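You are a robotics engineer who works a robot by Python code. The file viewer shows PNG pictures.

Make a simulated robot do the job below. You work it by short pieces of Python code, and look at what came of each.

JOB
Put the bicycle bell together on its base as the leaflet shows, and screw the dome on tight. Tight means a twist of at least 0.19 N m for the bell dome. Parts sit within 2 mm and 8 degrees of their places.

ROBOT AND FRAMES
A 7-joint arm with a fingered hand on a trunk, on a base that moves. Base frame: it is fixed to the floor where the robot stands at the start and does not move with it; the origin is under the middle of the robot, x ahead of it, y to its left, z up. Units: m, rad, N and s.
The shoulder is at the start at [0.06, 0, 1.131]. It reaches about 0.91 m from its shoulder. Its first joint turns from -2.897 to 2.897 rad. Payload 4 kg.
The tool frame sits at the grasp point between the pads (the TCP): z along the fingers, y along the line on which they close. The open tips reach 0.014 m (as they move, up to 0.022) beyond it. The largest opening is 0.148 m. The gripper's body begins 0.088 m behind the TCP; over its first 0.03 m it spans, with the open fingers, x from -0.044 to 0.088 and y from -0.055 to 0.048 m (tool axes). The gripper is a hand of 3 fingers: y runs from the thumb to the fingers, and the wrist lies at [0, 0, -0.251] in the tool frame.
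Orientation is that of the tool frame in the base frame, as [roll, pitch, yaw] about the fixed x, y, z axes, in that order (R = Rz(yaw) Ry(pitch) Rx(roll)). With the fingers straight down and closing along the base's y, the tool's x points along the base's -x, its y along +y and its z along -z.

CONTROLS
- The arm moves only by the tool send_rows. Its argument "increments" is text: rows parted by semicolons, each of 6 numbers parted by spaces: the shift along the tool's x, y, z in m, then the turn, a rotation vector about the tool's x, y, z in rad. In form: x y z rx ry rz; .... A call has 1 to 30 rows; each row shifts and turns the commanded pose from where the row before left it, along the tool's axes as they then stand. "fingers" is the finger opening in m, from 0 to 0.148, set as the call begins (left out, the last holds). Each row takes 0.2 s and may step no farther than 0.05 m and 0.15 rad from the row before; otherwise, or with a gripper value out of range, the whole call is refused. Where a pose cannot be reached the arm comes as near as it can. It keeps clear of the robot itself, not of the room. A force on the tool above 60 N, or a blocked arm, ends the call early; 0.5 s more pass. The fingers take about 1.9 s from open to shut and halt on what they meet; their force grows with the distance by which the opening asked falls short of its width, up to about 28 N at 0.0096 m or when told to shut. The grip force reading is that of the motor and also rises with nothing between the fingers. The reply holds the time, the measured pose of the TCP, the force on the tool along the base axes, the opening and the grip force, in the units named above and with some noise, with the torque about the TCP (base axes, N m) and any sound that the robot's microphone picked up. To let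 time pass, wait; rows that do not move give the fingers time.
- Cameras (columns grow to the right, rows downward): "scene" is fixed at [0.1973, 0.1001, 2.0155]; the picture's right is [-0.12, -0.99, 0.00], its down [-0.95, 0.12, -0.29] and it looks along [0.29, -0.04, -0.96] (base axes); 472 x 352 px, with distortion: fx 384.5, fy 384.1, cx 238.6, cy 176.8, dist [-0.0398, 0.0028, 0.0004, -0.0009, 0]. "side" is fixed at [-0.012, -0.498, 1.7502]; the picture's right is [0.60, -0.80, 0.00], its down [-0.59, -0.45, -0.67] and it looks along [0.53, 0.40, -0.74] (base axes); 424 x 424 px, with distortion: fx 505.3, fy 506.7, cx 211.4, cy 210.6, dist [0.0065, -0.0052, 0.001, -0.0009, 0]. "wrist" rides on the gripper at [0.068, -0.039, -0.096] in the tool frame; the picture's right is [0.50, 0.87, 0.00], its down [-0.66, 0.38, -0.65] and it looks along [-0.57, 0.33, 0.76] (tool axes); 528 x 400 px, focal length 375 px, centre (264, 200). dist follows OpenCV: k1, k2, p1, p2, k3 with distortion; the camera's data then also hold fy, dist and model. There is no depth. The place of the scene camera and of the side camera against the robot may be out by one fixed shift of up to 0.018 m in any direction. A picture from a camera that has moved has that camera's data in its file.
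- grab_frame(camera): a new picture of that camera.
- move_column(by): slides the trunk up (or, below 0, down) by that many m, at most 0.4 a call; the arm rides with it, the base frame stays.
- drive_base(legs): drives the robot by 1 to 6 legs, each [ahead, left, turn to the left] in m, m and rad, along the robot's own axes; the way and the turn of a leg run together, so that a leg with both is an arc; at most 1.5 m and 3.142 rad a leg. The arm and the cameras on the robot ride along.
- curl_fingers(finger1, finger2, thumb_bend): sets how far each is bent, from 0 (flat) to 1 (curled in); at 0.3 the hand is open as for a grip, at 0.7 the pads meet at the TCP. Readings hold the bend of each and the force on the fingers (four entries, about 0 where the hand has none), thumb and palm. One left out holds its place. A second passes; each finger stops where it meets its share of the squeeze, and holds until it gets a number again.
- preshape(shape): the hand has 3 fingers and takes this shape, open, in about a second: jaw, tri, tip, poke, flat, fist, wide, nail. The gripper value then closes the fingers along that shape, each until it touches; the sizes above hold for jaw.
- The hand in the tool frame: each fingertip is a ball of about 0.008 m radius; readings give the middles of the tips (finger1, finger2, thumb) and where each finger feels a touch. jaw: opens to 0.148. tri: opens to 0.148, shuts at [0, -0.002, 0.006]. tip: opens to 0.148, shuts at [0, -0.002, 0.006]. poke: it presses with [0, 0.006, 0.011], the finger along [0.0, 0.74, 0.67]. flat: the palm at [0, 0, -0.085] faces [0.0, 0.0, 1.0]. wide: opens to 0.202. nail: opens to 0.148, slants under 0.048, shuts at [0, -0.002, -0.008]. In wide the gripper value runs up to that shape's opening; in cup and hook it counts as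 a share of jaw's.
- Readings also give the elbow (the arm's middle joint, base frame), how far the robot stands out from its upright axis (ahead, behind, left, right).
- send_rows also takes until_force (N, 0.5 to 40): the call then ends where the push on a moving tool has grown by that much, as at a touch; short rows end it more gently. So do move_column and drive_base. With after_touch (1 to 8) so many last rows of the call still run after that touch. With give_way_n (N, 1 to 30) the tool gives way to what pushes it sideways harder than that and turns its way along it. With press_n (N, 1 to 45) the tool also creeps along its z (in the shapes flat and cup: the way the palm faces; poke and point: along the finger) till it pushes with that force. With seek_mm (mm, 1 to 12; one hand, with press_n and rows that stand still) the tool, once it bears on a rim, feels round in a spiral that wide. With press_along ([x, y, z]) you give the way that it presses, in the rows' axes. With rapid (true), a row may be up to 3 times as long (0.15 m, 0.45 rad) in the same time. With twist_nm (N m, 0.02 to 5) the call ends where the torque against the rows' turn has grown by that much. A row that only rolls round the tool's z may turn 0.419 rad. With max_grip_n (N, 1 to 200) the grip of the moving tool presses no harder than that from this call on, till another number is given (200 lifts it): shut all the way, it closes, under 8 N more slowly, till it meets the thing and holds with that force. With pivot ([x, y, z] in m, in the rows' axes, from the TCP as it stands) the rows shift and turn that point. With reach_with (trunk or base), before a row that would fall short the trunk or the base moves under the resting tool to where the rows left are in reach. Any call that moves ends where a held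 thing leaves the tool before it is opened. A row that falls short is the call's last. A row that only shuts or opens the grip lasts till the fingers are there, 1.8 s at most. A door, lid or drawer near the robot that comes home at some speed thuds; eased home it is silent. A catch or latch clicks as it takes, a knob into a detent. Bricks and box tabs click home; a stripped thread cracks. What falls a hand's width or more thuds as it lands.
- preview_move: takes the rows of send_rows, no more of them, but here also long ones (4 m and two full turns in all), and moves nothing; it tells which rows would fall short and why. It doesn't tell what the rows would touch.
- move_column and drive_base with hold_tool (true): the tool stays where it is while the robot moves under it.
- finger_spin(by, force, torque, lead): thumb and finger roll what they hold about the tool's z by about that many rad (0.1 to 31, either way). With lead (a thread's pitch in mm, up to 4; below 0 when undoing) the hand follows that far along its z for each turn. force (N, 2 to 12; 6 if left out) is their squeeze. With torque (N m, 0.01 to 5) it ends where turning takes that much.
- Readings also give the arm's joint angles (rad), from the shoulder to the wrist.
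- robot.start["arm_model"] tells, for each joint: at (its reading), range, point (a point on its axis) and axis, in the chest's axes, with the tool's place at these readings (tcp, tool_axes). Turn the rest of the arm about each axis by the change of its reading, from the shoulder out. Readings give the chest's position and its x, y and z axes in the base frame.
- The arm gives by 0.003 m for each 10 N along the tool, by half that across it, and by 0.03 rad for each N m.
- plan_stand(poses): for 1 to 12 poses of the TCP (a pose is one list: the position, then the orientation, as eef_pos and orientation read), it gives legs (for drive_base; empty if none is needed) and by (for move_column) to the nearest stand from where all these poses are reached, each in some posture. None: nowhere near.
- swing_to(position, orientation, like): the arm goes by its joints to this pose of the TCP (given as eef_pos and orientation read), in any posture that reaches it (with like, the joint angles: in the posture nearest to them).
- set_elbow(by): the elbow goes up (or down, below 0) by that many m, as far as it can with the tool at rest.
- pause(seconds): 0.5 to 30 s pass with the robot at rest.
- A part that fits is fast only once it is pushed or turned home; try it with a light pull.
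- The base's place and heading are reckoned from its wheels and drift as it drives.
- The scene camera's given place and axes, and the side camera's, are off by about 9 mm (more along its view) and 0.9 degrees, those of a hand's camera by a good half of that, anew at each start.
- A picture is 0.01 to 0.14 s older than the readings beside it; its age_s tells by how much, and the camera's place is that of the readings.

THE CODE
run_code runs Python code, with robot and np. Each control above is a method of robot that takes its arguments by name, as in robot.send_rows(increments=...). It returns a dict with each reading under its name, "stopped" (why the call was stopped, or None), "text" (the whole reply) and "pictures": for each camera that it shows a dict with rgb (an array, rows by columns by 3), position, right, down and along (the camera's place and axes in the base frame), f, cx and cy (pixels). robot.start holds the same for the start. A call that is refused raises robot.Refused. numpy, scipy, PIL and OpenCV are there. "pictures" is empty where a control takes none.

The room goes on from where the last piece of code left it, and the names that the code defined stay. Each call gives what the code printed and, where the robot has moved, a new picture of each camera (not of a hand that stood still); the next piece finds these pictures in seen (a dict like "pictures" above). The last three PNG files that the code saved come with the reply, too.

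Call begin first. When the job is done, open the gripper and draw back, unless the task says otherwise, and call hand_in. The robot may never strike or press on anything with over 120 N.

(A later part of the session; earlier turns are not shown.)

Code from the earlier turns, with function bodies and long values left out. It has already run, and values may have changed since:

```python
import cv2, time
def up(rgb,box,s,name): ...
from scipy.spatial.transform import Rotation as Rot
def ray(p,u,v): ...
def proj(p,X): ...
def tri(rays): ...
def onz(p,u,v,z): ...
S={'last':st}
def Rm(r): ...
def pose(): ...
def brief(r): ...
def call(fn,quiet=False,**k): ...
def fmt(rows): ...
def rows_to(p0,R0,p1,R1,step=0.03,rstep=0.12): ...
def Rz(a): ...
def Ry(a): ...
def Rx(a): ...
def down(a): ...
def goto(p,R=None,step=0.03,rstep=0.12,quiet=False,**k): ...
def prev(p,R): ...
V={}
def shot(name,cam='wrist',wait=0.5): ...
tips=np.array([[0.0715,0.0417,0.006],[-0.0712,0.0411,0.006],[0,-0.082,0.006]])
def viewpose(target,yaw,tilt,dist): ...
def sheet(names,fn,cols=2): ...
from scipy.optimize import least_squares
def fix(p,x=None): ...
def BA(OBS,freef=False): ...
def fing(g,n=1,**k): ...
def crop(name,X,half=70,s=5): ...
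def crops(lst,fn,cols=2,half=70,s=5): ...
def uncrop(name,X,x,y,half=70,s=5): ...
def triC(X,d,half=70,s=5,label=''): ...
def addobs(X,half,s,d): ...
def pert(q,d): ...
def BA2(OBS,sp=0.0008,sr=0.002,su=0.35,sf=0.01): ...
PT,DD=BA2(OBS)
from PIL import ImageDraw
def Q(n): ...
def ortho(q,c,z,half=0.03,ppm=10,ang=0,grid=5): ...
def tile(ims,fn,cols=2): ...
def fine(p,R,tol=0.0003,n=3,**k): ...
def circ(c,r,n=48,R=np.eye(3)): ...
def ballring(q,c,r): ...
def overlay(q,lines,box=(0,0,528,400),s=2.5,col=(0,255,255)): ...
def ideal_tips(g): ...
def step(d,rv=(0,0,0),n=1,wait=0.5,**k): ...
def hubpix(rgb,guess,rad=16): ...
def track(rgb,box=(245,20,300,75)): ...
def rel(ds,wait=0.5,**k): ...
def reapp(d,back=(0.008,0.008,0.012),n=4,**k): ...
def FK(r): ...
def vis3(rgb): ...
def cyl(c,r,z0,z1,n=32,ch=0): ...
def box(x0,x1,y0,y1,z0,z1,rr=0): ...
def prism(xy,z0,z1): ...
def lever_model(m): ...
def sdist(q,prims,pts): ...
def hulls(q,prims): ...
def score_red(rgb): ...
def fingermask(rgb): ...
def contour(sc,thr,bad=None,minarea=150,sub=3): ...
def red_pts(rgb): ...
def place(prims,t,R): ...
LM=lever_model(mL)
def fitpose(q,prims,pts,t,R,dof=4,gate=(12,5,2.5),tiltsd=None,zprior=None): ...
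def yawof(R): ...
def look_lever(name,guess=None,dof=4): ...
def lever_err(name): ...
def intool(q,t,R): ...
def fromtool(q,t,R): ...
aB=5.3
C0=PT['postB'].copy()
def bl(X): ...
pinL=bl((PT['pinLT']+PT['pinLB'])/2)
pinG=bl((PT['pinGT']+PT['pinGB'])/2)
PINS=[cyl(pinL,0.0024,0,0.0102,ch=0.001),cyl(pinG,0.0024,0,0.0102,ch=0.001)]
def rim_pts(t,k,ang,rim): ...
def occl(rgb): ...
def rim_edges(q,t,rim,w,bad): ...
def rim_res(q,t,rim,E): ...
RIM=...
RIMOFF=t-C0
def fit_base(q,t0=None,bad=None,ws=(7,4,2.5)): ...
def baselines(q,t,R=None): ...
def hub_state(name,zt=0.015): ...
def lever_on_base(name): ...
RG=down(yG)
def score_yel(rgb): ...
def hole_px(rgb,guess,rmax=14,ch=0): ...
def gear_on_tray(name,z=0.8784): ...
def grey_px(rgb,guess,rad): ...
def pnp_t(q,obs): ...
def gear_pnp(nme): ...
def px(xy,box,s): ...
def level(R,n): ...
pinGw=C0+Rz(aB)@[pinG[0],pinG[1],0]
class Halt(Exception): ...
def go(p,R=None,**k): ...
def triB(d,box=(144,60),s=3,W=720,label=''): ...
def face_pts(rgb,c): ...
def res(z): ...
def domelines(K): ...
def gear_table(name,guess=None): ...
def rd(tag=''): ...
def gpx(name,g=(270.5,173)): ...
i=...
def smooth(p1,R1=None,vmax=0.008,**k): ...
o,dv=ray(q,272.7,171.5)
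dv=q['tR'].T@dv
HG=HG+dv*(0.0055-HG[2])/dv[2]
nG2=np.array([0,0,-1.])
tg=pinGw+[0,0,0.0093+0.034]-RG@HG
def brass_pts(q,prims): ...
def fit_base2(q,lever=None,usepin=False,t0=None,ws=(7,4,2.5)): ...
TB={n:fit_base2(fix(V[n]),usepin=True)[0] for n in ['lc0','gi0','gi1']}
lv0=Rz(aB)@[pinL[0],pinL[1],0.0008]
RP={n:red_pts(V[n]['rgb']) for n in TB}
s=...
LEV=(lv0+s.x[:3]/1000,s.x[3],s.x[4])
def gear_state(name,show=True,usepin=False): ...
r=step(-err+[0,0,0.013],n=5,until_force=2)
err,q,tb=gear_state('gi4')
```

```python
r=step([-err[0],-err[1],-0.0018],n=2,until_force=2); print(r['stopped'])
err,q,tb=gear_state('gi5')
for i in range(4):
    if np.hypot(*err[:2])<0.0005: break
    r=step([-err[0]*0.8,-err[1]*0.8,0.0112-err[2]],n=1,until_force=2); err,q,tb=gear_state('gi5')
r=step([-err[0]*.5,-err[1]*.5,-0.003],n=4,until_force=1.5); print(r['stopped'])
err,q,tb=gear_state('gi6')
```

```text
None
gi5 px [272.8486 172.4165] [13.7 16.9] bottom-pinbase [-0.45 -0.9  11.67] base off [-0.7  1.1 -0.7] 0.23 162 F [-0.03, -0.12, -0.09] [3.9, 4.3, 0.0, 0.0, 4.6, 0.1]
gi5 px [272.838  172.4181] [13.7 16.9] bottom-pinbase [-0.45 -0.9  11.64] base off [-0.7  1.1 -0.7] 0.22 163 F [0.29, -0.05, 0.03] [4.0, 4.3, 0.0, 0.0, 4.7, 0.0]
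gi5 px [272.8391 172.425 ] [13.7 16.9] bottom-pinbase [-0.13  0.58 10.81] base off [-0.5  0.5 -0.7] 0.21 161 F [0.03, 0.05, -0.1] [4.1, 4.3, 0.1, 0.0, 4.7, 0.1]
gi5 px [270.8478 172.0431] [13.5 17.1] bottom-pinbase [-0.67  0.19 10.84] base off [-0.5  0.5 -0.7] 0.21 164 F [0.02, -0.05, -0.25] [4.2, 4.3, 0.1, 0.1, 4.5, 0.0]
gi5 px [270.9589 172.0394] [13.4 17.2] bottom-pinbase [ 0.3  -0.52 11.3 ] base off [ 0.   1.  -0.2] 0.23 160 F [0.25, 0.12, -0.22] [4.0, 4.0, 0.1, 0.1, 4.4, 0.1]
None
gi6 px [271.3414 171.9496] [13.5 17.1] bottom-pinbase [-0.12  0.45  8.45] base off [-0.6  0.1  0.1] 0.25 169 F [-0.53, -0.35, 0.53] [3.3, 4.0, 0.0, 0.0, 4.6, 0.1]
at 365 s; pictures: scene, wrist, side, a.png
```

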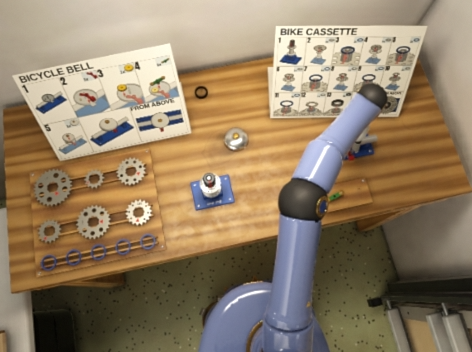

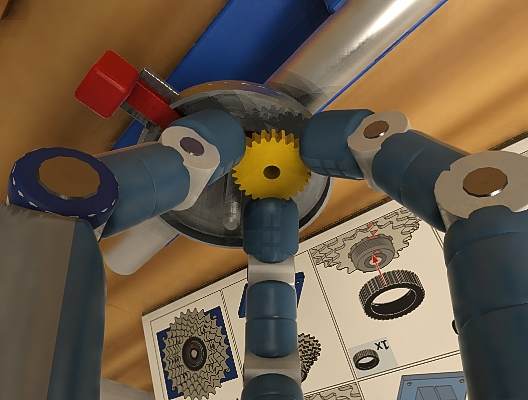

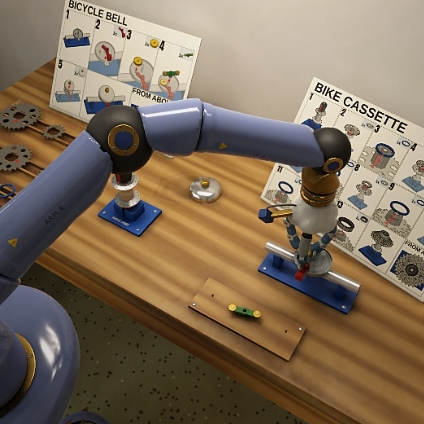

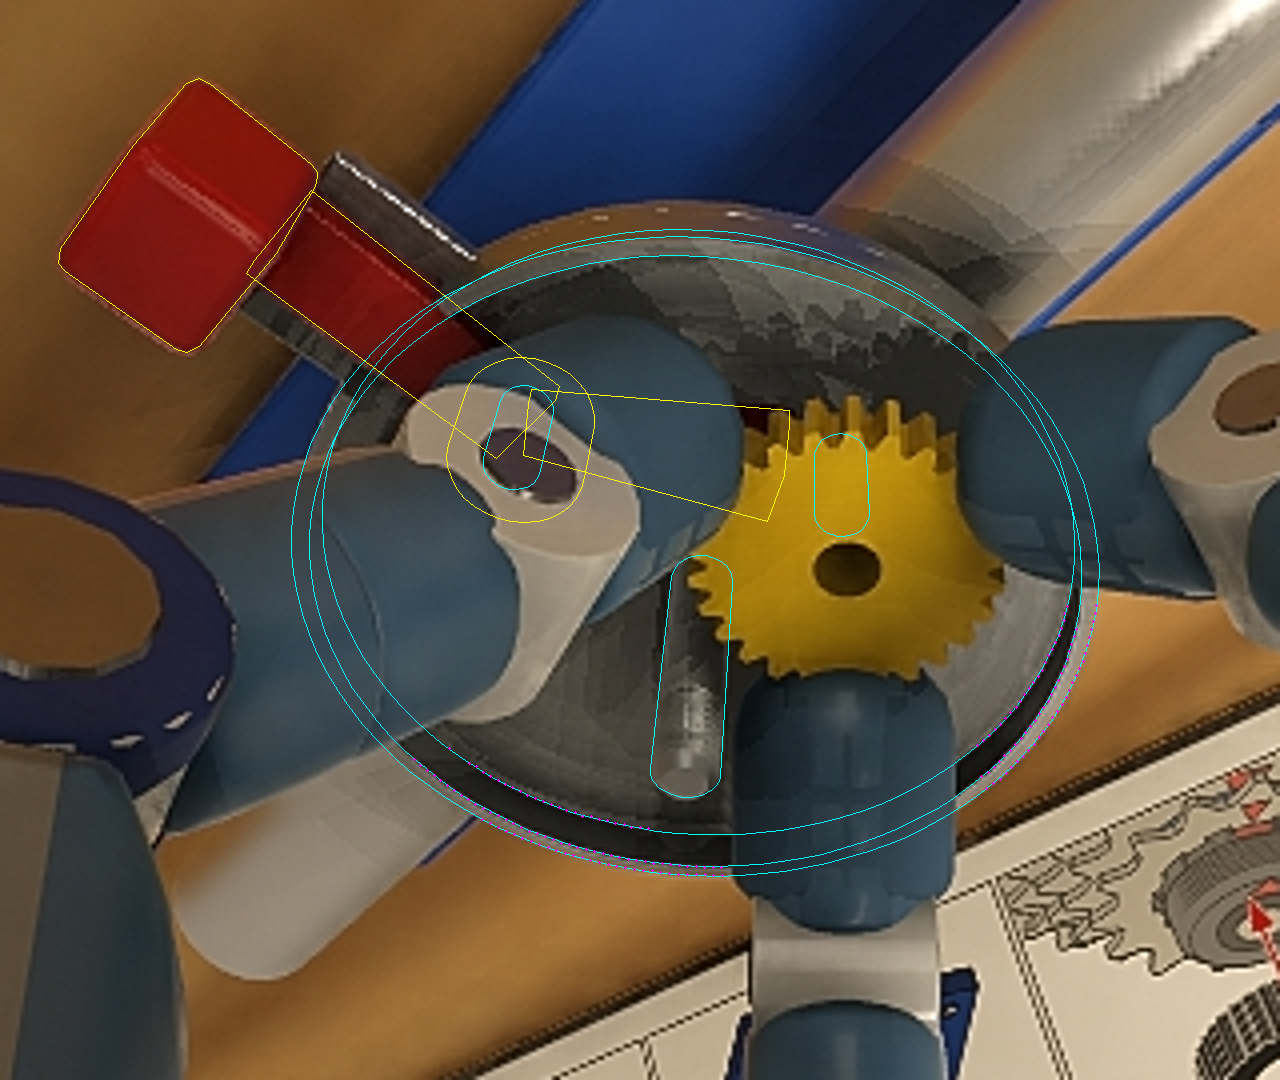

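```python
r=step([0,-0.0002,-0.002],n=3,until_force=1.5); print(r['stopped'])
err,q,tb=gear_state('gi7'); rd()
if not r['stopped']:
    r=step([0,0,-0.0015],n=3,until_force=1.5); print(r['stopped'])
    err,q,tb=gear_state('gi8'); rd()
```

```text
None
gi7 px [272.8295 172.3994] [13.5 16.9] bottom-pinbase [ 0.63 -0.46  5.6 ] base off [-0.5  0.5  0.8] 0.24 177 F [0.14, -0.01, -0.41] [3.4, 3.8, 0.0, 0.0, 4.3, 0.0]
 [0.5974, -0.2738, 0.9502] F [0.14, -0.01, -0.41] gap 0.021 grip 4.1 [3.4, 3.8, 0.0, 0.0, 4.3, 0.0] 
   tips [[0.0154, 0.0104, 0.0067], [-0.0163, 0.0095, 0.0068], [-0.0002, -0.0176, 0.0058]] touch [[0.0107, 0.0064, 0.005], [-0.0113, 0.0063, 0.0052], [-0.0013, -0.0122, 0.0068]] None
stopped in row 3: the force on the tool changed by as much as was asked; the commanded pose now lies on the row's line, as far along as the tool got
gi8 px [272.2568 172.6075] [13.5 16.9] bottom-pinbase [ 0.7  -0.03  5.12] base off [-1.7  1.4  1.2] 0.25 177 F [-0.09, -0.16, 0.85] [4.1, 4.1, 0.0, 0.1, 4.9, 0.0]
 [0.5972, -0.274, 0.9505] F [-0.09, -0.16, 0.85] gap 0.021 grip 4.0 [4.1, 4.1, 0.0, 0.1, 4.9, 0.0] 
   tips [[0.0154, 0.0104, 0.0067], [-0.0165, 0.0092, 0.0063], [-0.0002, -0.0176, 0.0058]] touch [[0.0124, 0.0056, 0.0073], [-0.0116, 0.0057, 0.0061], [-0.0015, -0.0126, 0.0062]] None
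at 369 s; pictures: scene, wrist, side, a.png
```

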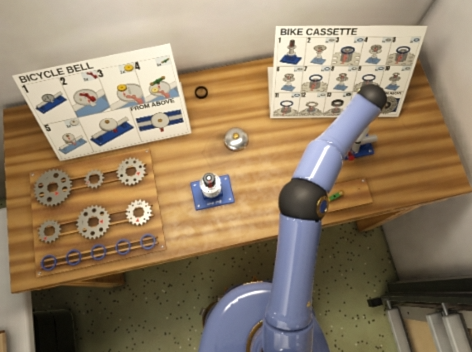

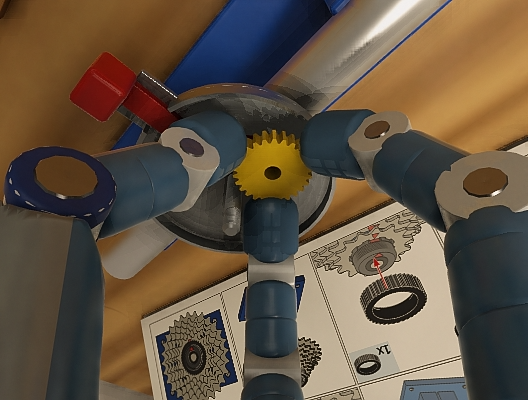

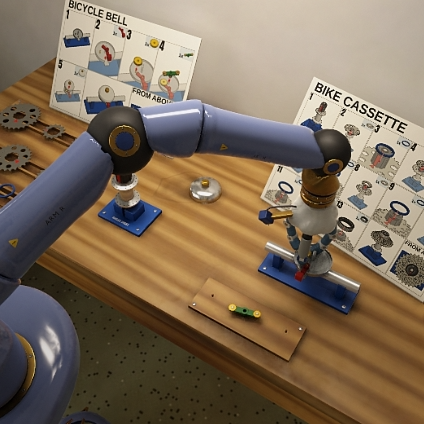

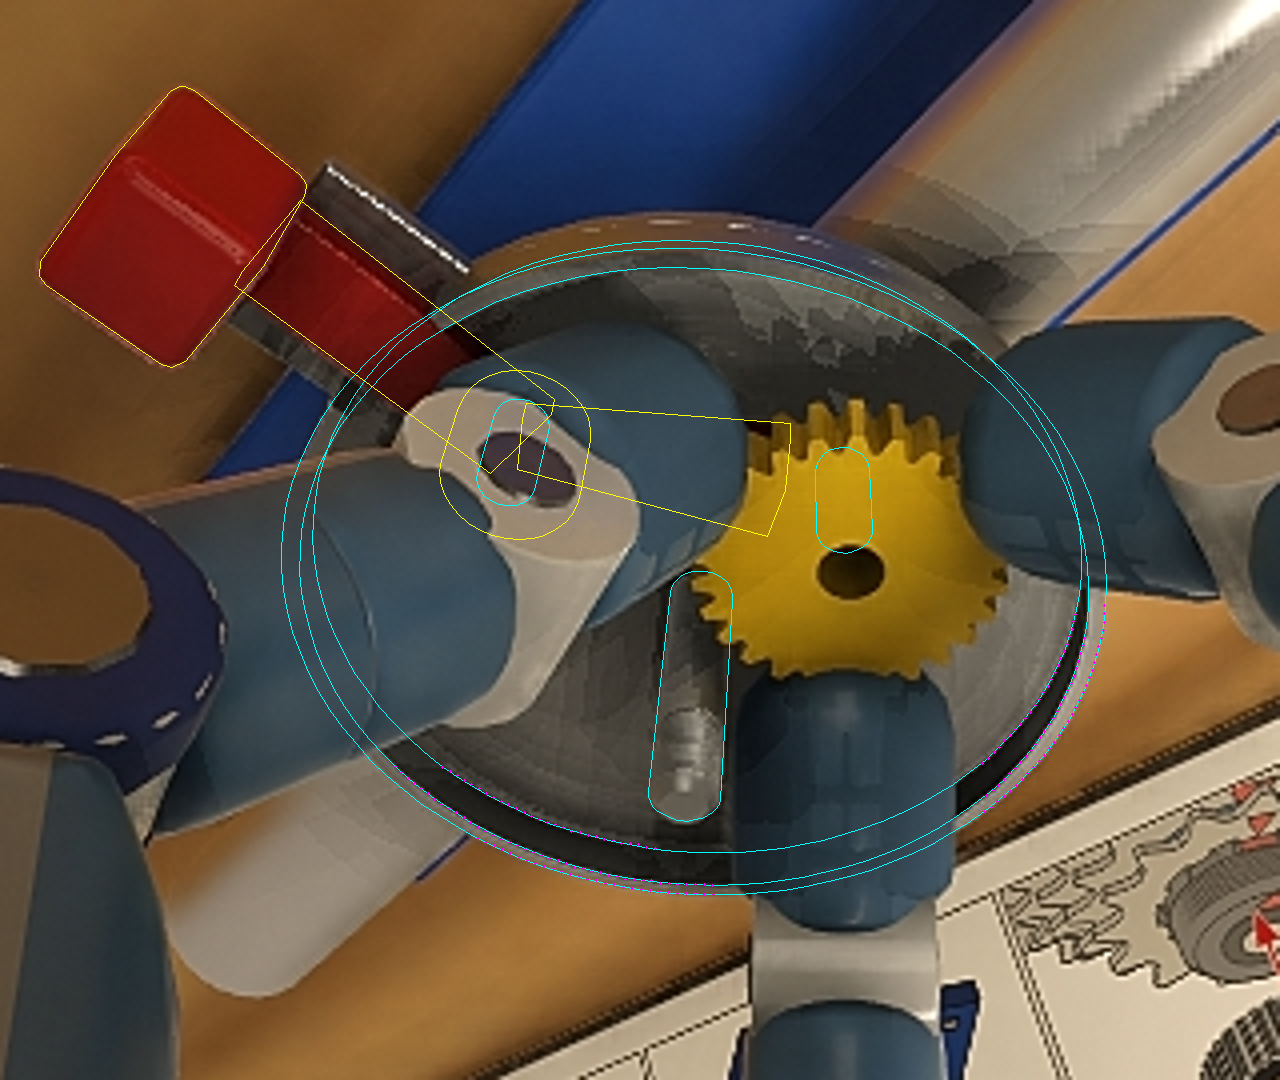

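```python
step([0,0,0.0009]); r=fing(0.028,4); rd('open')
shot('gi9'); q=fix(V['gi9']); tb,e,E=fit_base2(q,LEV); pin=tb+Rz(aB)@[pinG[0],pinG[1],0]
overlay(q,baselines(q,tb)+[(circ(pin+[0,0,0.0093],0.0136),(255,0,255))],(160,80,360,260),5).save('a.png')
```

```text
open [0.5977, -0.2737, 0.9504] F [-0.18, -0.55, 0.05] gap 0.026 grip 0.1 [0.0, 0.1, 0.0, 0.1, 0.0, 0.0] 
   tips [[0.0179, 0.0112, 0.0053], [-0.0192, 0.0106, 0.0069], [0.0002, -0.0224, 0.0054]] touch None None
at 372 s; pictures: scene, wrist, side, a.png
```

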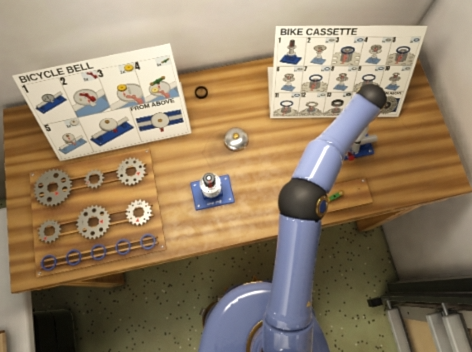

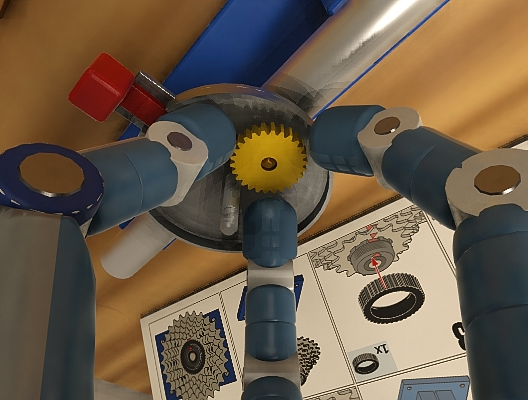

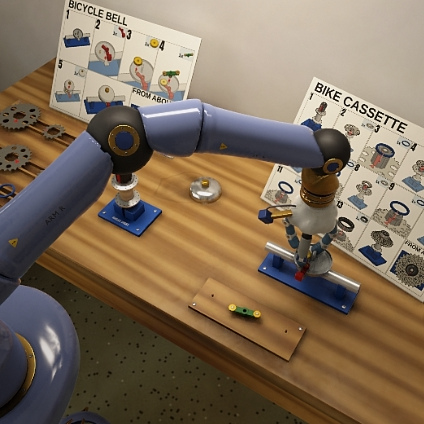

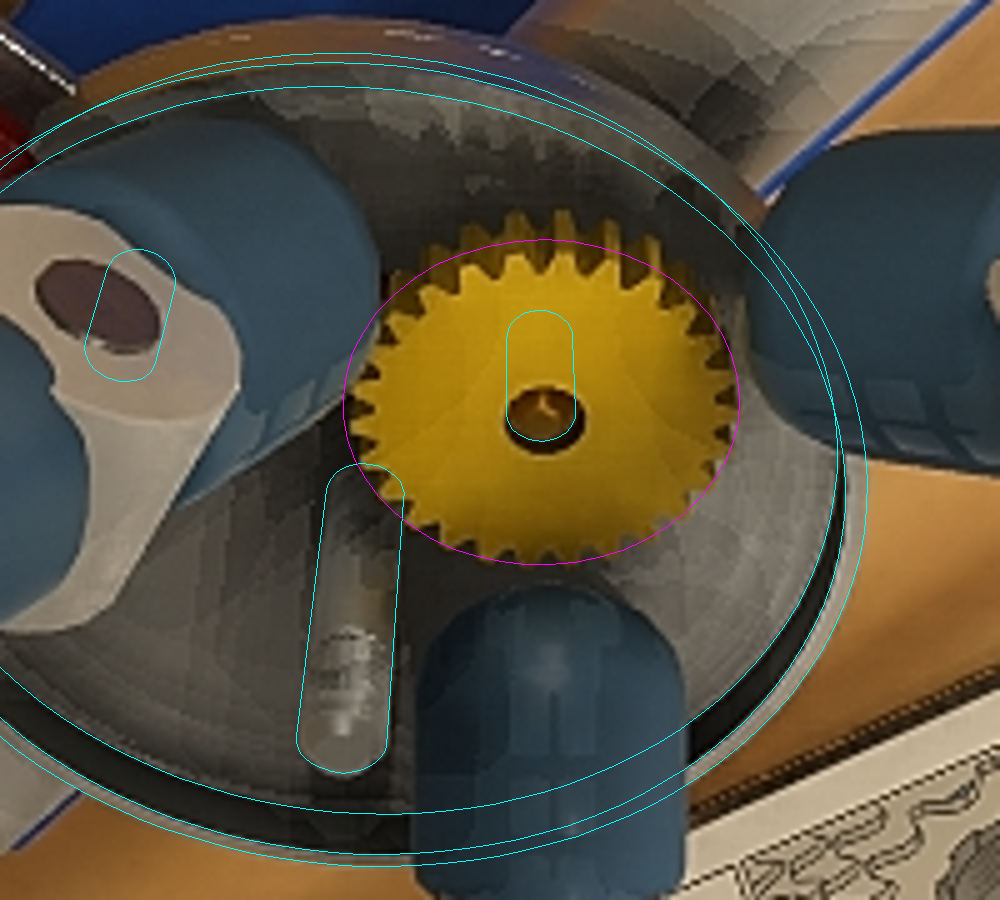

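```python
r=step([0,0,0.03],n=8,until_force=3); brief(r)
r=step([0,0,0.015],n=2,fingers=0.09)
for nm,(y,t,d) in {'gc1':(-110,-18,0.19),'gc2':(-30,-18,0.19)}.items():
    tp,R=viewpose(C0+[0,0.005,0.008],y,t,d); tt=tp+(tips*[0.65,0.65,1])@R.T; print(tp,tt[:,2].min())
    go(pose()[0]*[1,1,0]+[0,0,1.0],quiet=True); go(tp*[1,1,0]+[0,0,1.0],R,quiet=True); go(tp,R); shot(nm)
ims=[]
for nm in ['gc1','gc2']:
    q=fix(V[nm]); tb,e,E=fit_base2(q,LEV); pin=tb+Rz(aB)@[pinG[0],pinG[1],0]; print(e,len(E),tb-C0)
    ims.append(overlay(q,baselines(q,tb)+[(circ(pin+[0,0,0.0093],0.0132),(255,0,255))],(140,110,400,270),5))
tile(ims,'a.png',1)
```

```text
t 374.2 pos [ 0.5976 -0.2754  0.9817] ori [3.14  0.002 1.885] F [0.0, 0.5, -0.4] T [-0.01, -0.02, -0.02] gap 0.026 grip 0.0 stop None
[ 0.5888 -0.2327  0.9709] 0.9569367053321927
t 379.3 pos [ 0.589  -0.2333  0.9683] ori [2.983 0.269 1.194] F [-0.5, -1.1, -0.1] T [0.01, 0.0, 0.0] gap 0.0899 grip 0.2 stop None
[ 0.5405 -0.29    0.9709] 0.9569367053321927
t 384.2 pos [ 0.5416 -0.2884  0.9715] ori [2.985 0.279 2.592] F [-0.5, -0.3, 0.3] T [-0.01, -0.01, -0.01] gap 0.0899 grip 0.0 stop None
0.32743908139767636 311 [-0.0005 -0.0005  0.0003]
0.37119881164441454 170 [-0.0005  0.0004 -0.0018]
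at 385 s; pictures: scene, wrist, side, a.png
```

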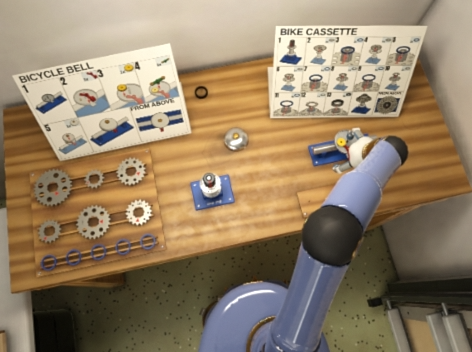

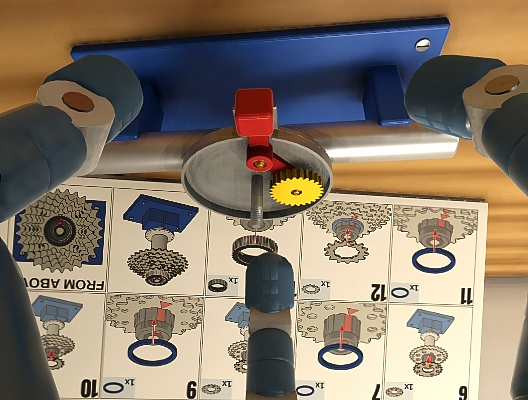

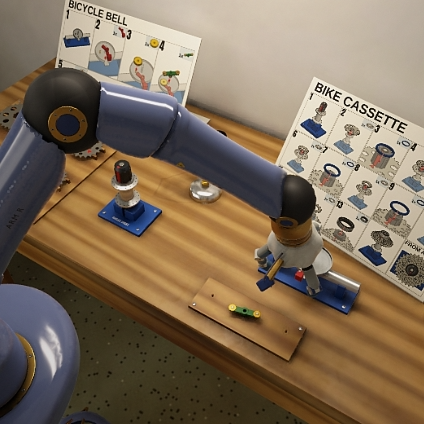

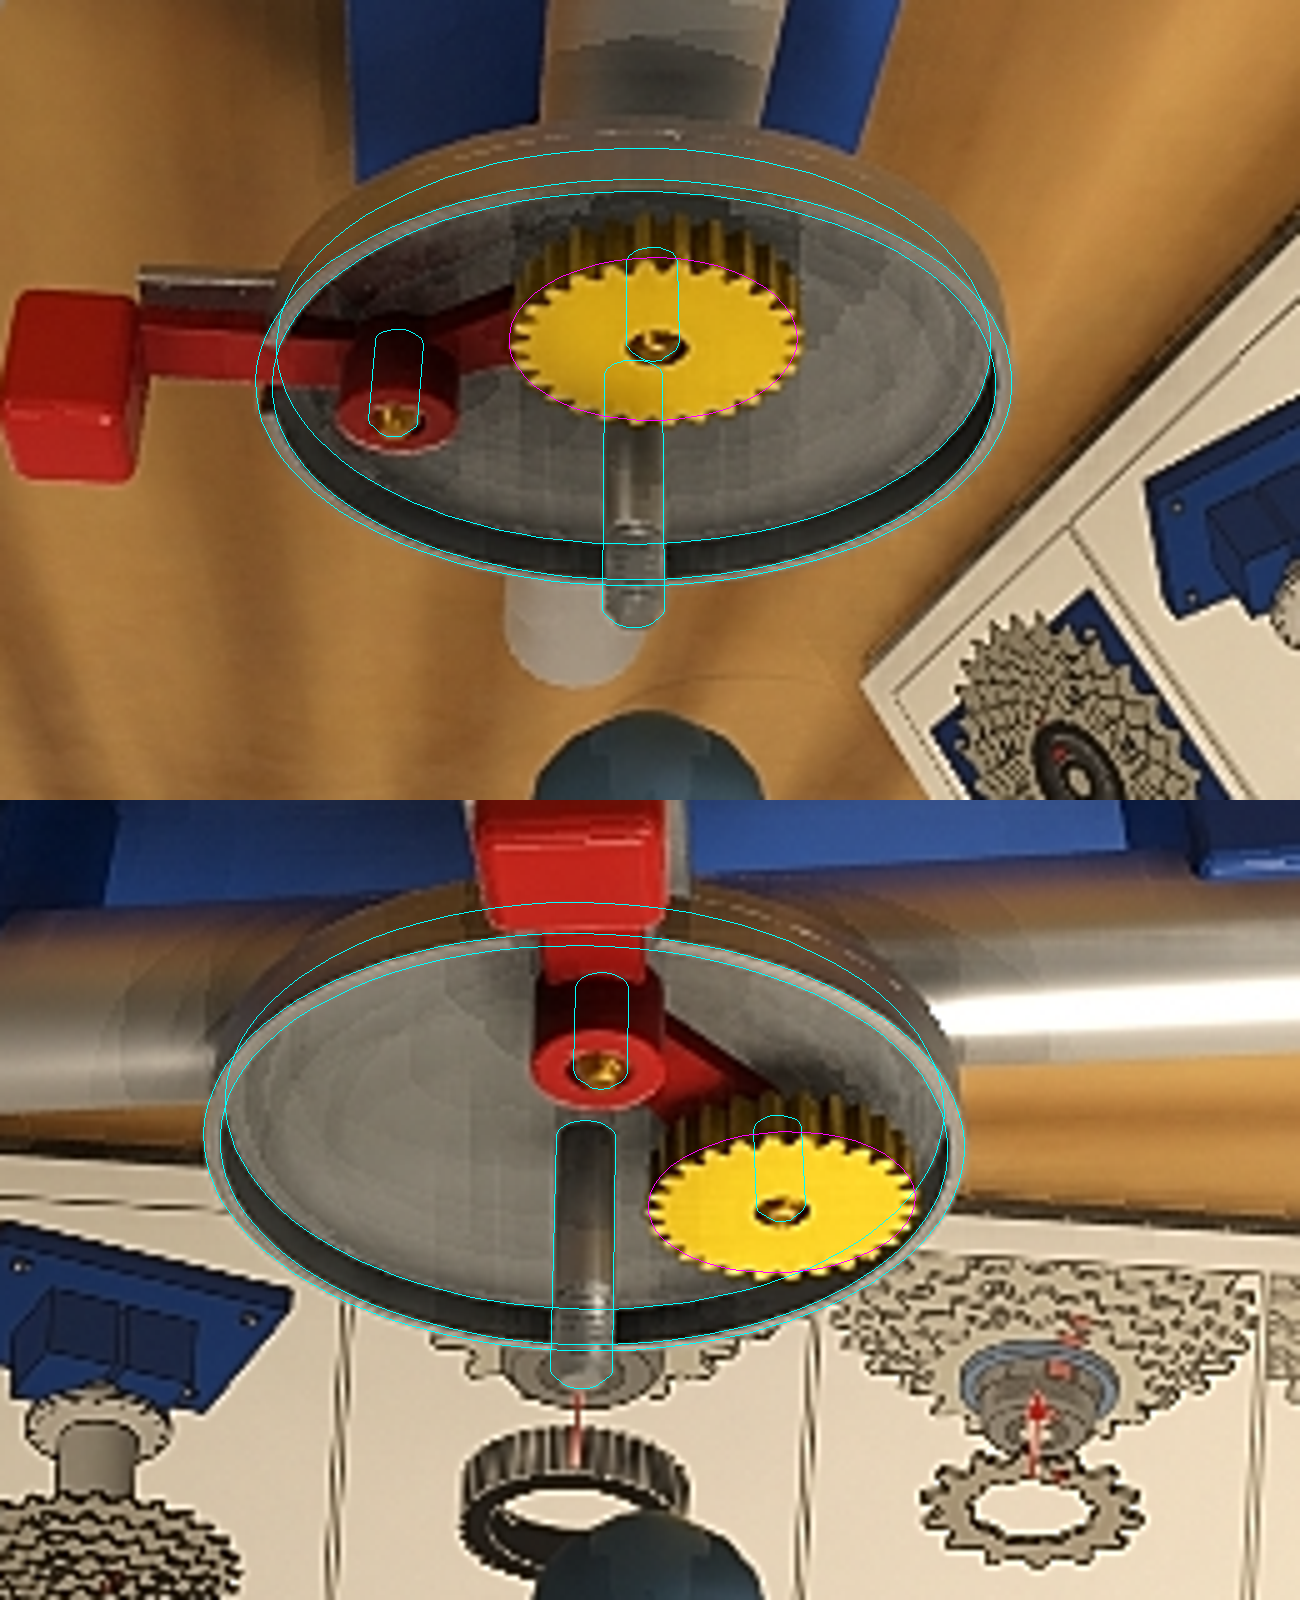

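```python
def score_grn(rgb):
    a=rgb.astype(np.float32); return (a[...,1]-0.5*(a[...,0]+a[...,2])-0.5*np.maximum(a[...,0]-a[...,1],0))/(a.sum(2)/3+12)
aS=np.degrees(np.arctan2(*(PT['rivL']-PT['rivR'])[1::-1])); print(aS,np.linalg.norm(PT['rivL']-PT['rivR']))
def striker_model(m):
    pr_,b0,b1,bw,bl_,hr,h1,wr,w1=m
    return [x/1000 for x in [cyl((0,0),pr_,0,b0),box(-bl_,bl_,-bw,bw,b0,b1),cyl((0,0),hr,b0,h1),cyl((24.65,0),wr,b1,w1),cyl((-24.65,0),wr,b1,w1)]]
mS=np.array([6.2,10.5,15,6,27,7.5,15.5,7.5,16.3]); tS=PT['str']*[1,1,0]+[0,0,0.869]
ims=[]
for v in ['g1','g2','g3','g4']:
    q=Q(v); u,w=np.round(proj(q,PT['str'])[0]).astype(int)
    ims.append(overlay(q,hulls(q,place(striker_model(mS),tS,Rz(aS))),(u-70,w-50,u+70,w+50),5))
tile(ims,'a.png')
```

```text
110.63746525995238 0.04919539653868623
at 385 s; pictures: a.png
```

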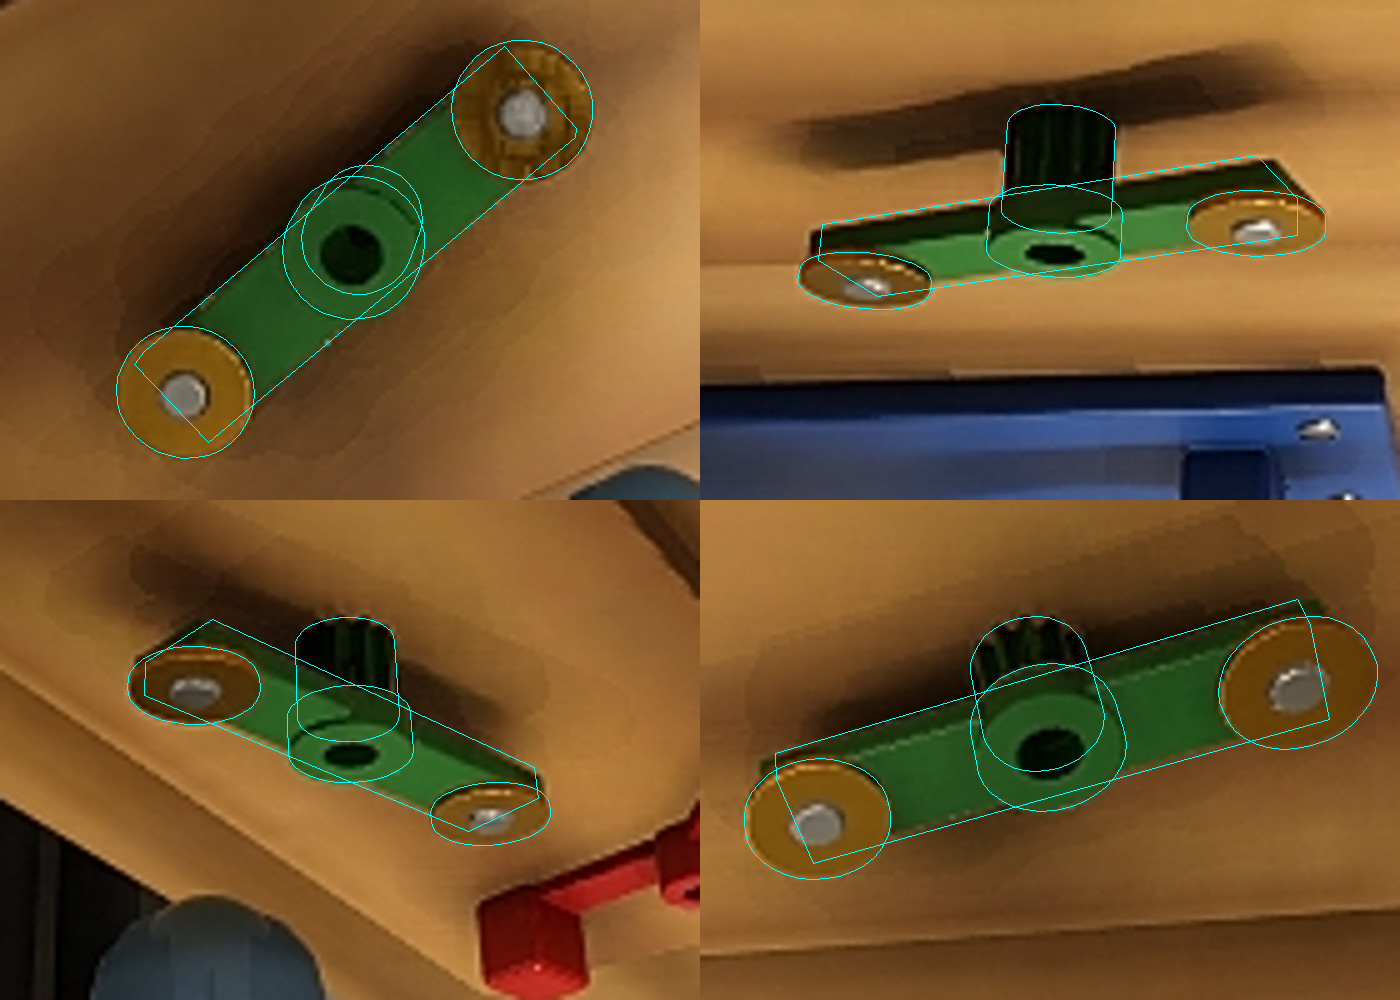

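```python
mS=np.array([6.2,10.7,14.5,5.8,28.5,7.4,15.5,7.4,16.3]); SM=striker_model(mS)
RS=down(aS-90+180-210)
uS=np.array([np.cos(np.radians(aS-90)),np.sin(np.radians(aS-90)),0])
gS=PT['str']-0.0037*uS; gS[2]=0.8873
go(pose()[0]*[1,1,0]+[0,0,1.0],quiet=True); go(gS*[1,1,0]+[0,0,0.98],RS,fingers=0.038); go(gS+[0,0,0.022],RS,step=0.012)
def str_pnp(nme,keys=('rivL','rivR')):
    shot(nme); q=fix(V[nme]); ob={k:grey_px(q['rgb'],proj(q,PT[k])[0],6) for k in keys}
    ob['str']=hole_px(q['rgb'],proj(q,PT['str'])[0],rmax=13,ch=1)[0]
    x,e=pnp_t(q,ob); d=gS+x-q['tp']; print(nme,'to go',np.round(d*1000,1),e,S['last']['mean force'])
    overlay(q,hulls(q,place(SM,tS+x,Rz(aS))),(130,50,410,260),4).save('a.png'); return d,q,x
d,q,x=str_pnp('s0')
```

```text
t 386.7 pos [ 0.4444 -0.2384  0.9817] ori [ 3.135 -0.001  2.978] F [-0.2, 0.3, 0.3] T [0.01, -0.02, 0.04] gap 0.0395 grip 0.0 stop None
t 388.6 pos [ 0.4448 -0.24    0.9096] ori [-3.141 -0.001  2.976] F [-0.7, 0.2, 0.8] T [0.0, -0.03, 0.03] gap 0.0386 grip 0.1 stop None
s0 to go [ -3.8   0.3 -18.9] [ 0.43  1.61  0.5   0.62 -0.93 -2.24] [0.1, -0.07, 0.37]
at 389 s; pictures: scene, wrist, side, a.png
```

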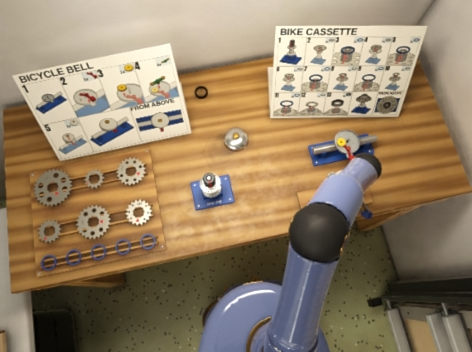

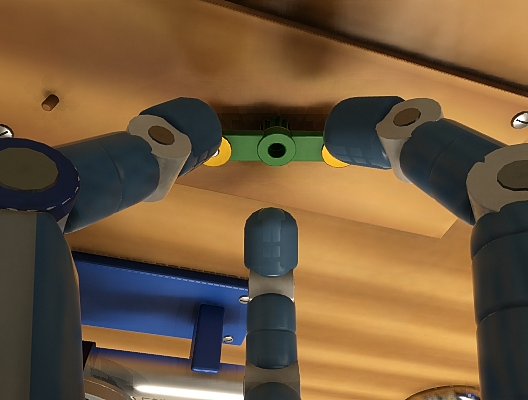

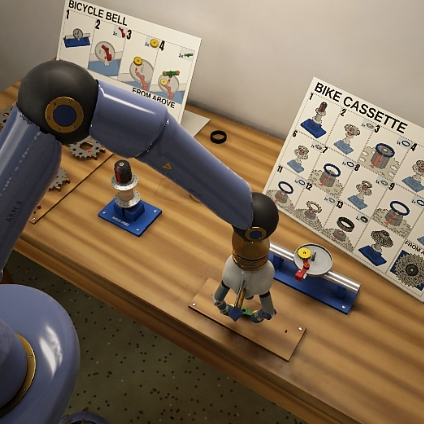

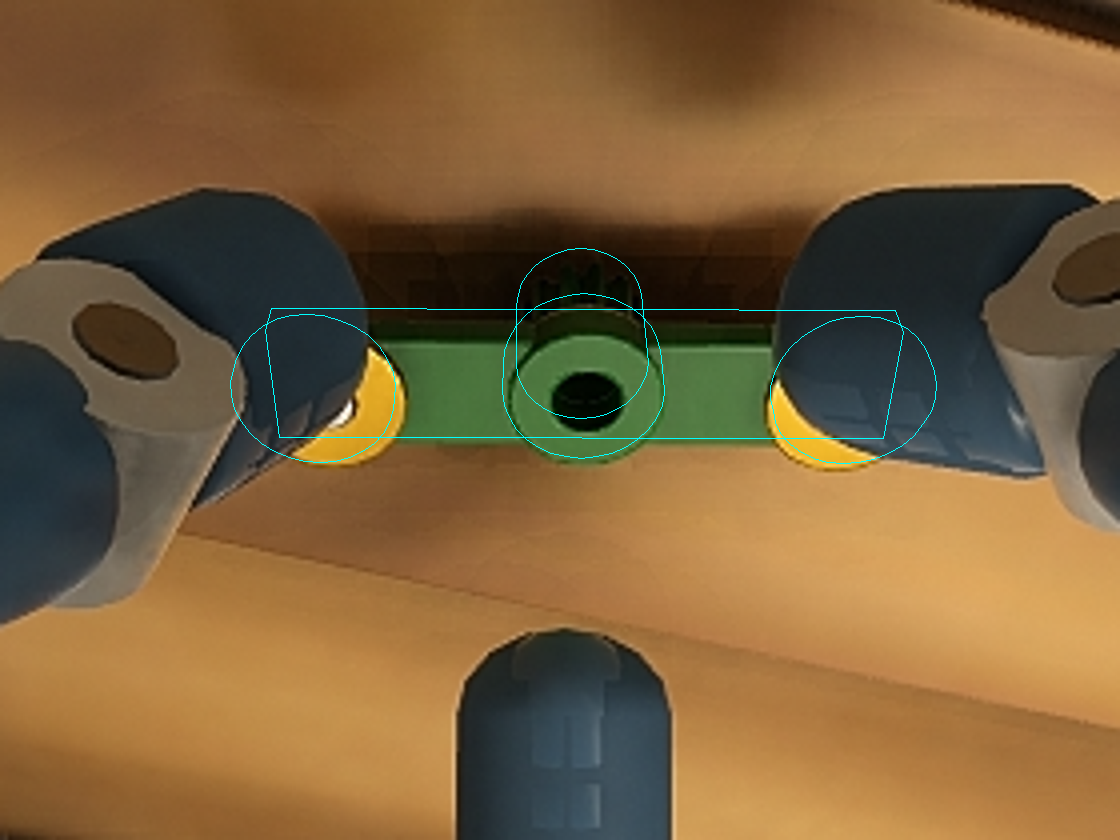

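```python
def str_pnp(nme,keys=('FL','BL','TL')):
    shot(nme); q=fix(V[nme]); ob={}
    for k in keys:
        uv=proj(q,PT[k])[0]
        if 10<uv[0]<518 and 10<uv[1]<390: ob[k]=grey_px(q['rgb'],uv,6) if k[0] in 'Tr' else bright_px(q['rgb'],uv)
    ob['str']=hole_px(q['rgb'],proj(q,PT['str'])[0],rmax=13,ch=1)[0]
    f=lambda x: np.concatenate([(proj(q,PT[k]+x/1000)[0]-uv)*(3 if k=='str' else 1) for k,uv in ob.items()]+[x*0.4])
    s=least_squares(f,np.zeros(3),loss='soft_l1',f_scale=.5); x=s.x/1000
    d=gS+x-q['tp']; print(nme,'to go',np.round(d*1000,1),list(ob),np.round(s.fun,1),S['last']['mean force'])
    overlay(q,hulls(q,place(SM,tS+x,Rz(aS))),(130,50,410,260),4).save('a.png'); return d,q,x
def bright_px(rgb,uv,R_=8):
    u,v=int(round(uv[0])),int(round(uv[1])); a=rgb[v-R_:v+R_+1,u-R_:u+R_+1].astype(float)
    w=((a[...,0]>0.62*a[...,2])&(a[...,0]<1.45*a[...,2])&(a[...,0]>50)).astype(float)
    if w.sum()<5: return np.array(uv)
    ys,xs=np.mgrid[-R_:R_+1,-R_:R_+1]; return np.array([u+(w*xs).sum()/w.sum(),v+(w*ys).sum()/w.sum()])
fing(0.048,2)
d,q,x=str_pnp('s1',('TL',))
step([d[0],d[1],d[2]+0.010],n=4,until_force=2)
d,q,x=str_pnp('s2',('rivL','rivR'))
```

```text
s1 to go [ -0.4   2.2 -23.3] ['str'] [-0.   0.  -0.1  0.1 -0. ] [-0.1, -0.15, 0.13]
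s2 to go [-1.1  0.5 -8.7] ['rivL', 'rivR', 'str'] [ 1.2  0.2  1.4  0.7 -0.5 -0.2 -0.8  1.  -0.2] [0.14, -0.44, 0.0]
at 392 s; pictures: scene, wrist, side, a.png
```

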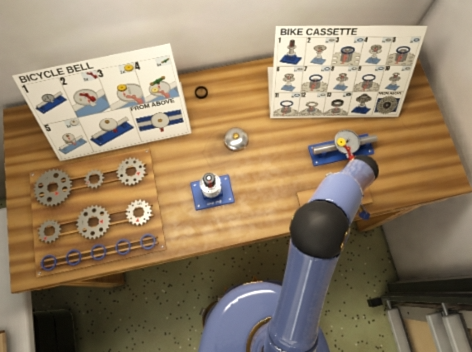

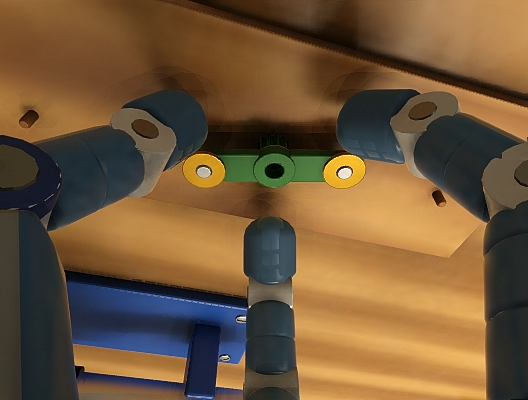

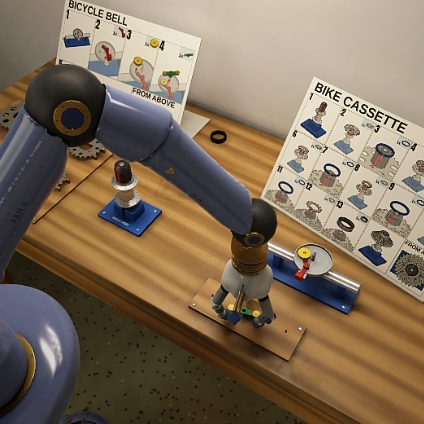

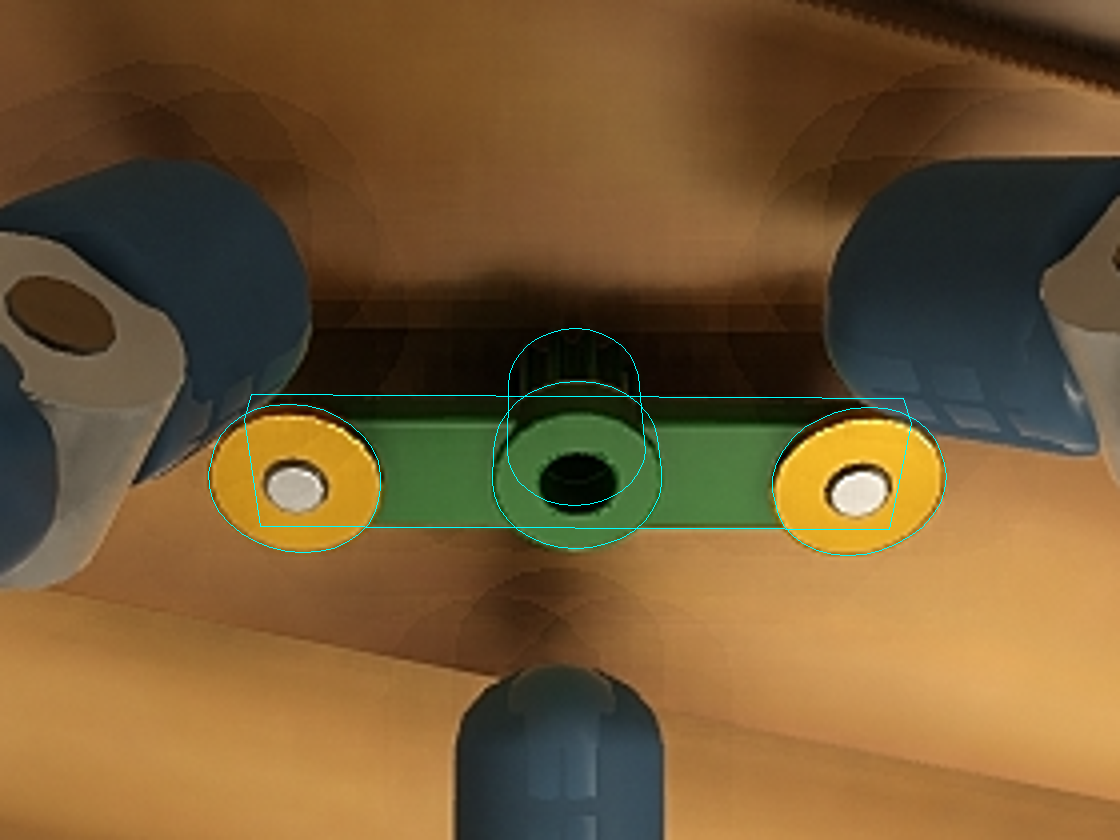

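```python
def rivet_px(rgb,guess,R_=11):
    u,v=int(round(guess[0])),int(round(guess[1])); a=cv2.resize(rgb[v-R_:v+R_+1,u-R_:u+R_+1].astype(np.float32),None,fx=4,fy=4,interpolation=cv2.INTER_CUBIC)
    b=a[...,2]; thr=0.5*(np.percentile(b,97)+np.percentile(b,30)); m=(b>thr).astype(np.uint8)
    n,lab,stt,cen=cv2.connectedComponentsWithStats(m); k=1+np.argmin(np.linalg.norm(cen[1:]-R_*4,axis=1)-np.sqrt(stt[1:,4]))
    return (cen[k]+.5)/4-.5+[u-R_,v-R_]
def str_fit(nme,t0,a0,take=True):
    if take: shot(nme)
    q=fix(V[nme]); loc=np.array([[0.0246,0,0.0167],[-0.0246,0,0.0167],[0,0,0.0156]])
    g=proj(q,loc@Rz(a0).T+t0); ob=np.array([rivet_px(q['rgb'],g[0]),rivet_px(q['rgb'],g[1]),hole_px(q['rgb'],g[2],rmax=14,ch=1)[0]])
    s=least_squares(lambda z:(proj(q,loc@Rz(z[3]).T+z[:3]/1000)-ob).ravel(),np.r_[t0*1000,a0]); t=s.x[:3]/1000
    print(nme,'px',ob.ravel().round(1),'foot-tcp',np.round((t-q['tp'])*1000,2),'yaw',round(s.x[3],1),np.round(s.fun,2),S['last']['mean force']); return q,t,s.x[3]
q,t,a=str_fit('s2',tS,aS,False)
step([t[0]-0.0037*uS[0]-q['tp'][0],t[1]-0.0037*uS[1]-q['tp'][1],-0.007],n=4,until_force=2)
q,t,a=str_fit('s3',tS,aS)
r=step([0,0,-0.008],n=8,until_force=2); rd('touch')
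q,t,a=str_fit('s4',tS,aS)
dz0=(t-q['tp'])[2]+0.0151; print('depth bias',dz0)
step([t[0]-0.0037*uS[0]-q['tp'][0],t[1]-0.0037*uS[1]-q['tp'][1],0.003],n=2)
q,t,a=str_fit('s5',tS,aS)
```

```text
s2 px [343.1 173.1 201.6 171.8 274.  170.5] foot-tcp [  2.54   1.55 -26.93] yaw 110.3 [ 0.52  0.08  0.52 -0.08 -1.05  0.  ] [0.14, -0.44, 0.0]
s3 px [344.1 187.  197.2 185.9 271.5 184.4] foot-tcp [  3.48   1.06 -20.09] yaw 110.3 [ 0.25  0.03  0.25 -0.05 -0.51  0.01] [0.22, 0.18, 0.27]
touch [0.444, -0.2388, 0.883] F [-0.15, -0.02, 0.5] gap 0.049 grip 0.0 [0.3, 0.3, 0.1, 0.1, 0.1, 0.1] 
   tips [[0.0277, 0.0159, 0.0065], [-0.0275, 0.0166, 0.0054], [-0.0001, -0.0319, 0.0068]] touch [[0.0272, 0.0156, 0.0154], [-0.0278, 0.015, 0.0156], None] None
s4 px [343.7 197.4 192.8 196.  270.9 194.5] foot-tcp [  4.07   0.59 -15.27] yaw 110.1 [ 0.81  0.13  0.8  -0.15 -1.62  0.01] [0.28, 0.06, 0.53]
depth bias -0.00017317904206792974
s5 px [349.3 190.9 200.5 189.9 275.  188.3] foot-tcp [  2.98   2.25 -17.95] yaw 110.4 [ 0.02  0.01  0.02  0.   -0.04 -0.01] [-0.21, -0.3, 0.24]
at 399 s; pictures: scene, wrist, side
```

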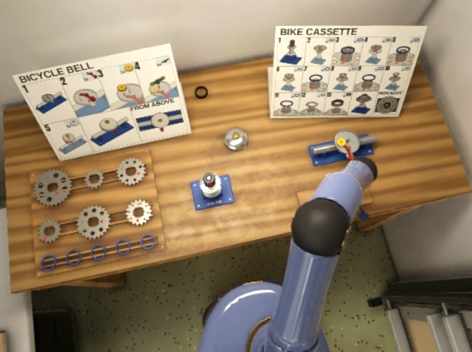

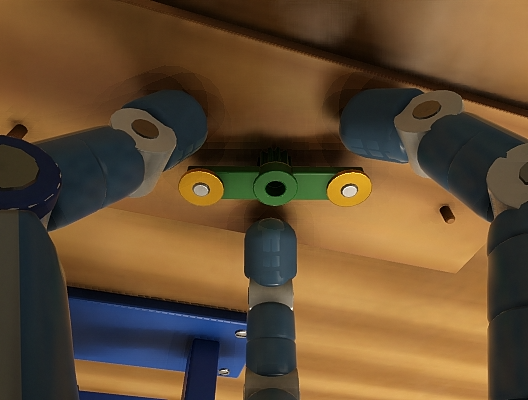

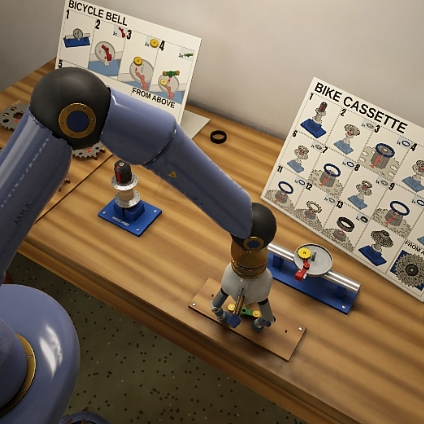

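```python
fing(0.036,3); shot('s6',wait=0)
fing(0.0,8,max_grip_n=4); rd('shut'); shot('s7')
tile([overlay(fix(V[n]),[],(170,110,380,250),5) for n in ['s6','s7']],'a.png',1)
```

```text
shut [0.4444, -0.2388, 0.8861] F [0.14, 0.13, 0.35] gap 0.0168 grip 3.7 [2.8, 3.9, 0.1, 0.0, 1.4, 0.1] 
   tips [[0.0098, 0.004, 0.0053], [-0.0159, 0.0082, 0.0077], [-0.0004, -0.0148, 0.0041]] touch [[0.004, 0.0058, 0.0041], [-0.0114, 0.0036, 0.006], [-0.005, -0.0125, 0.0043]] None
at 403 s; pictures: scene, wrist, side, a.png
```

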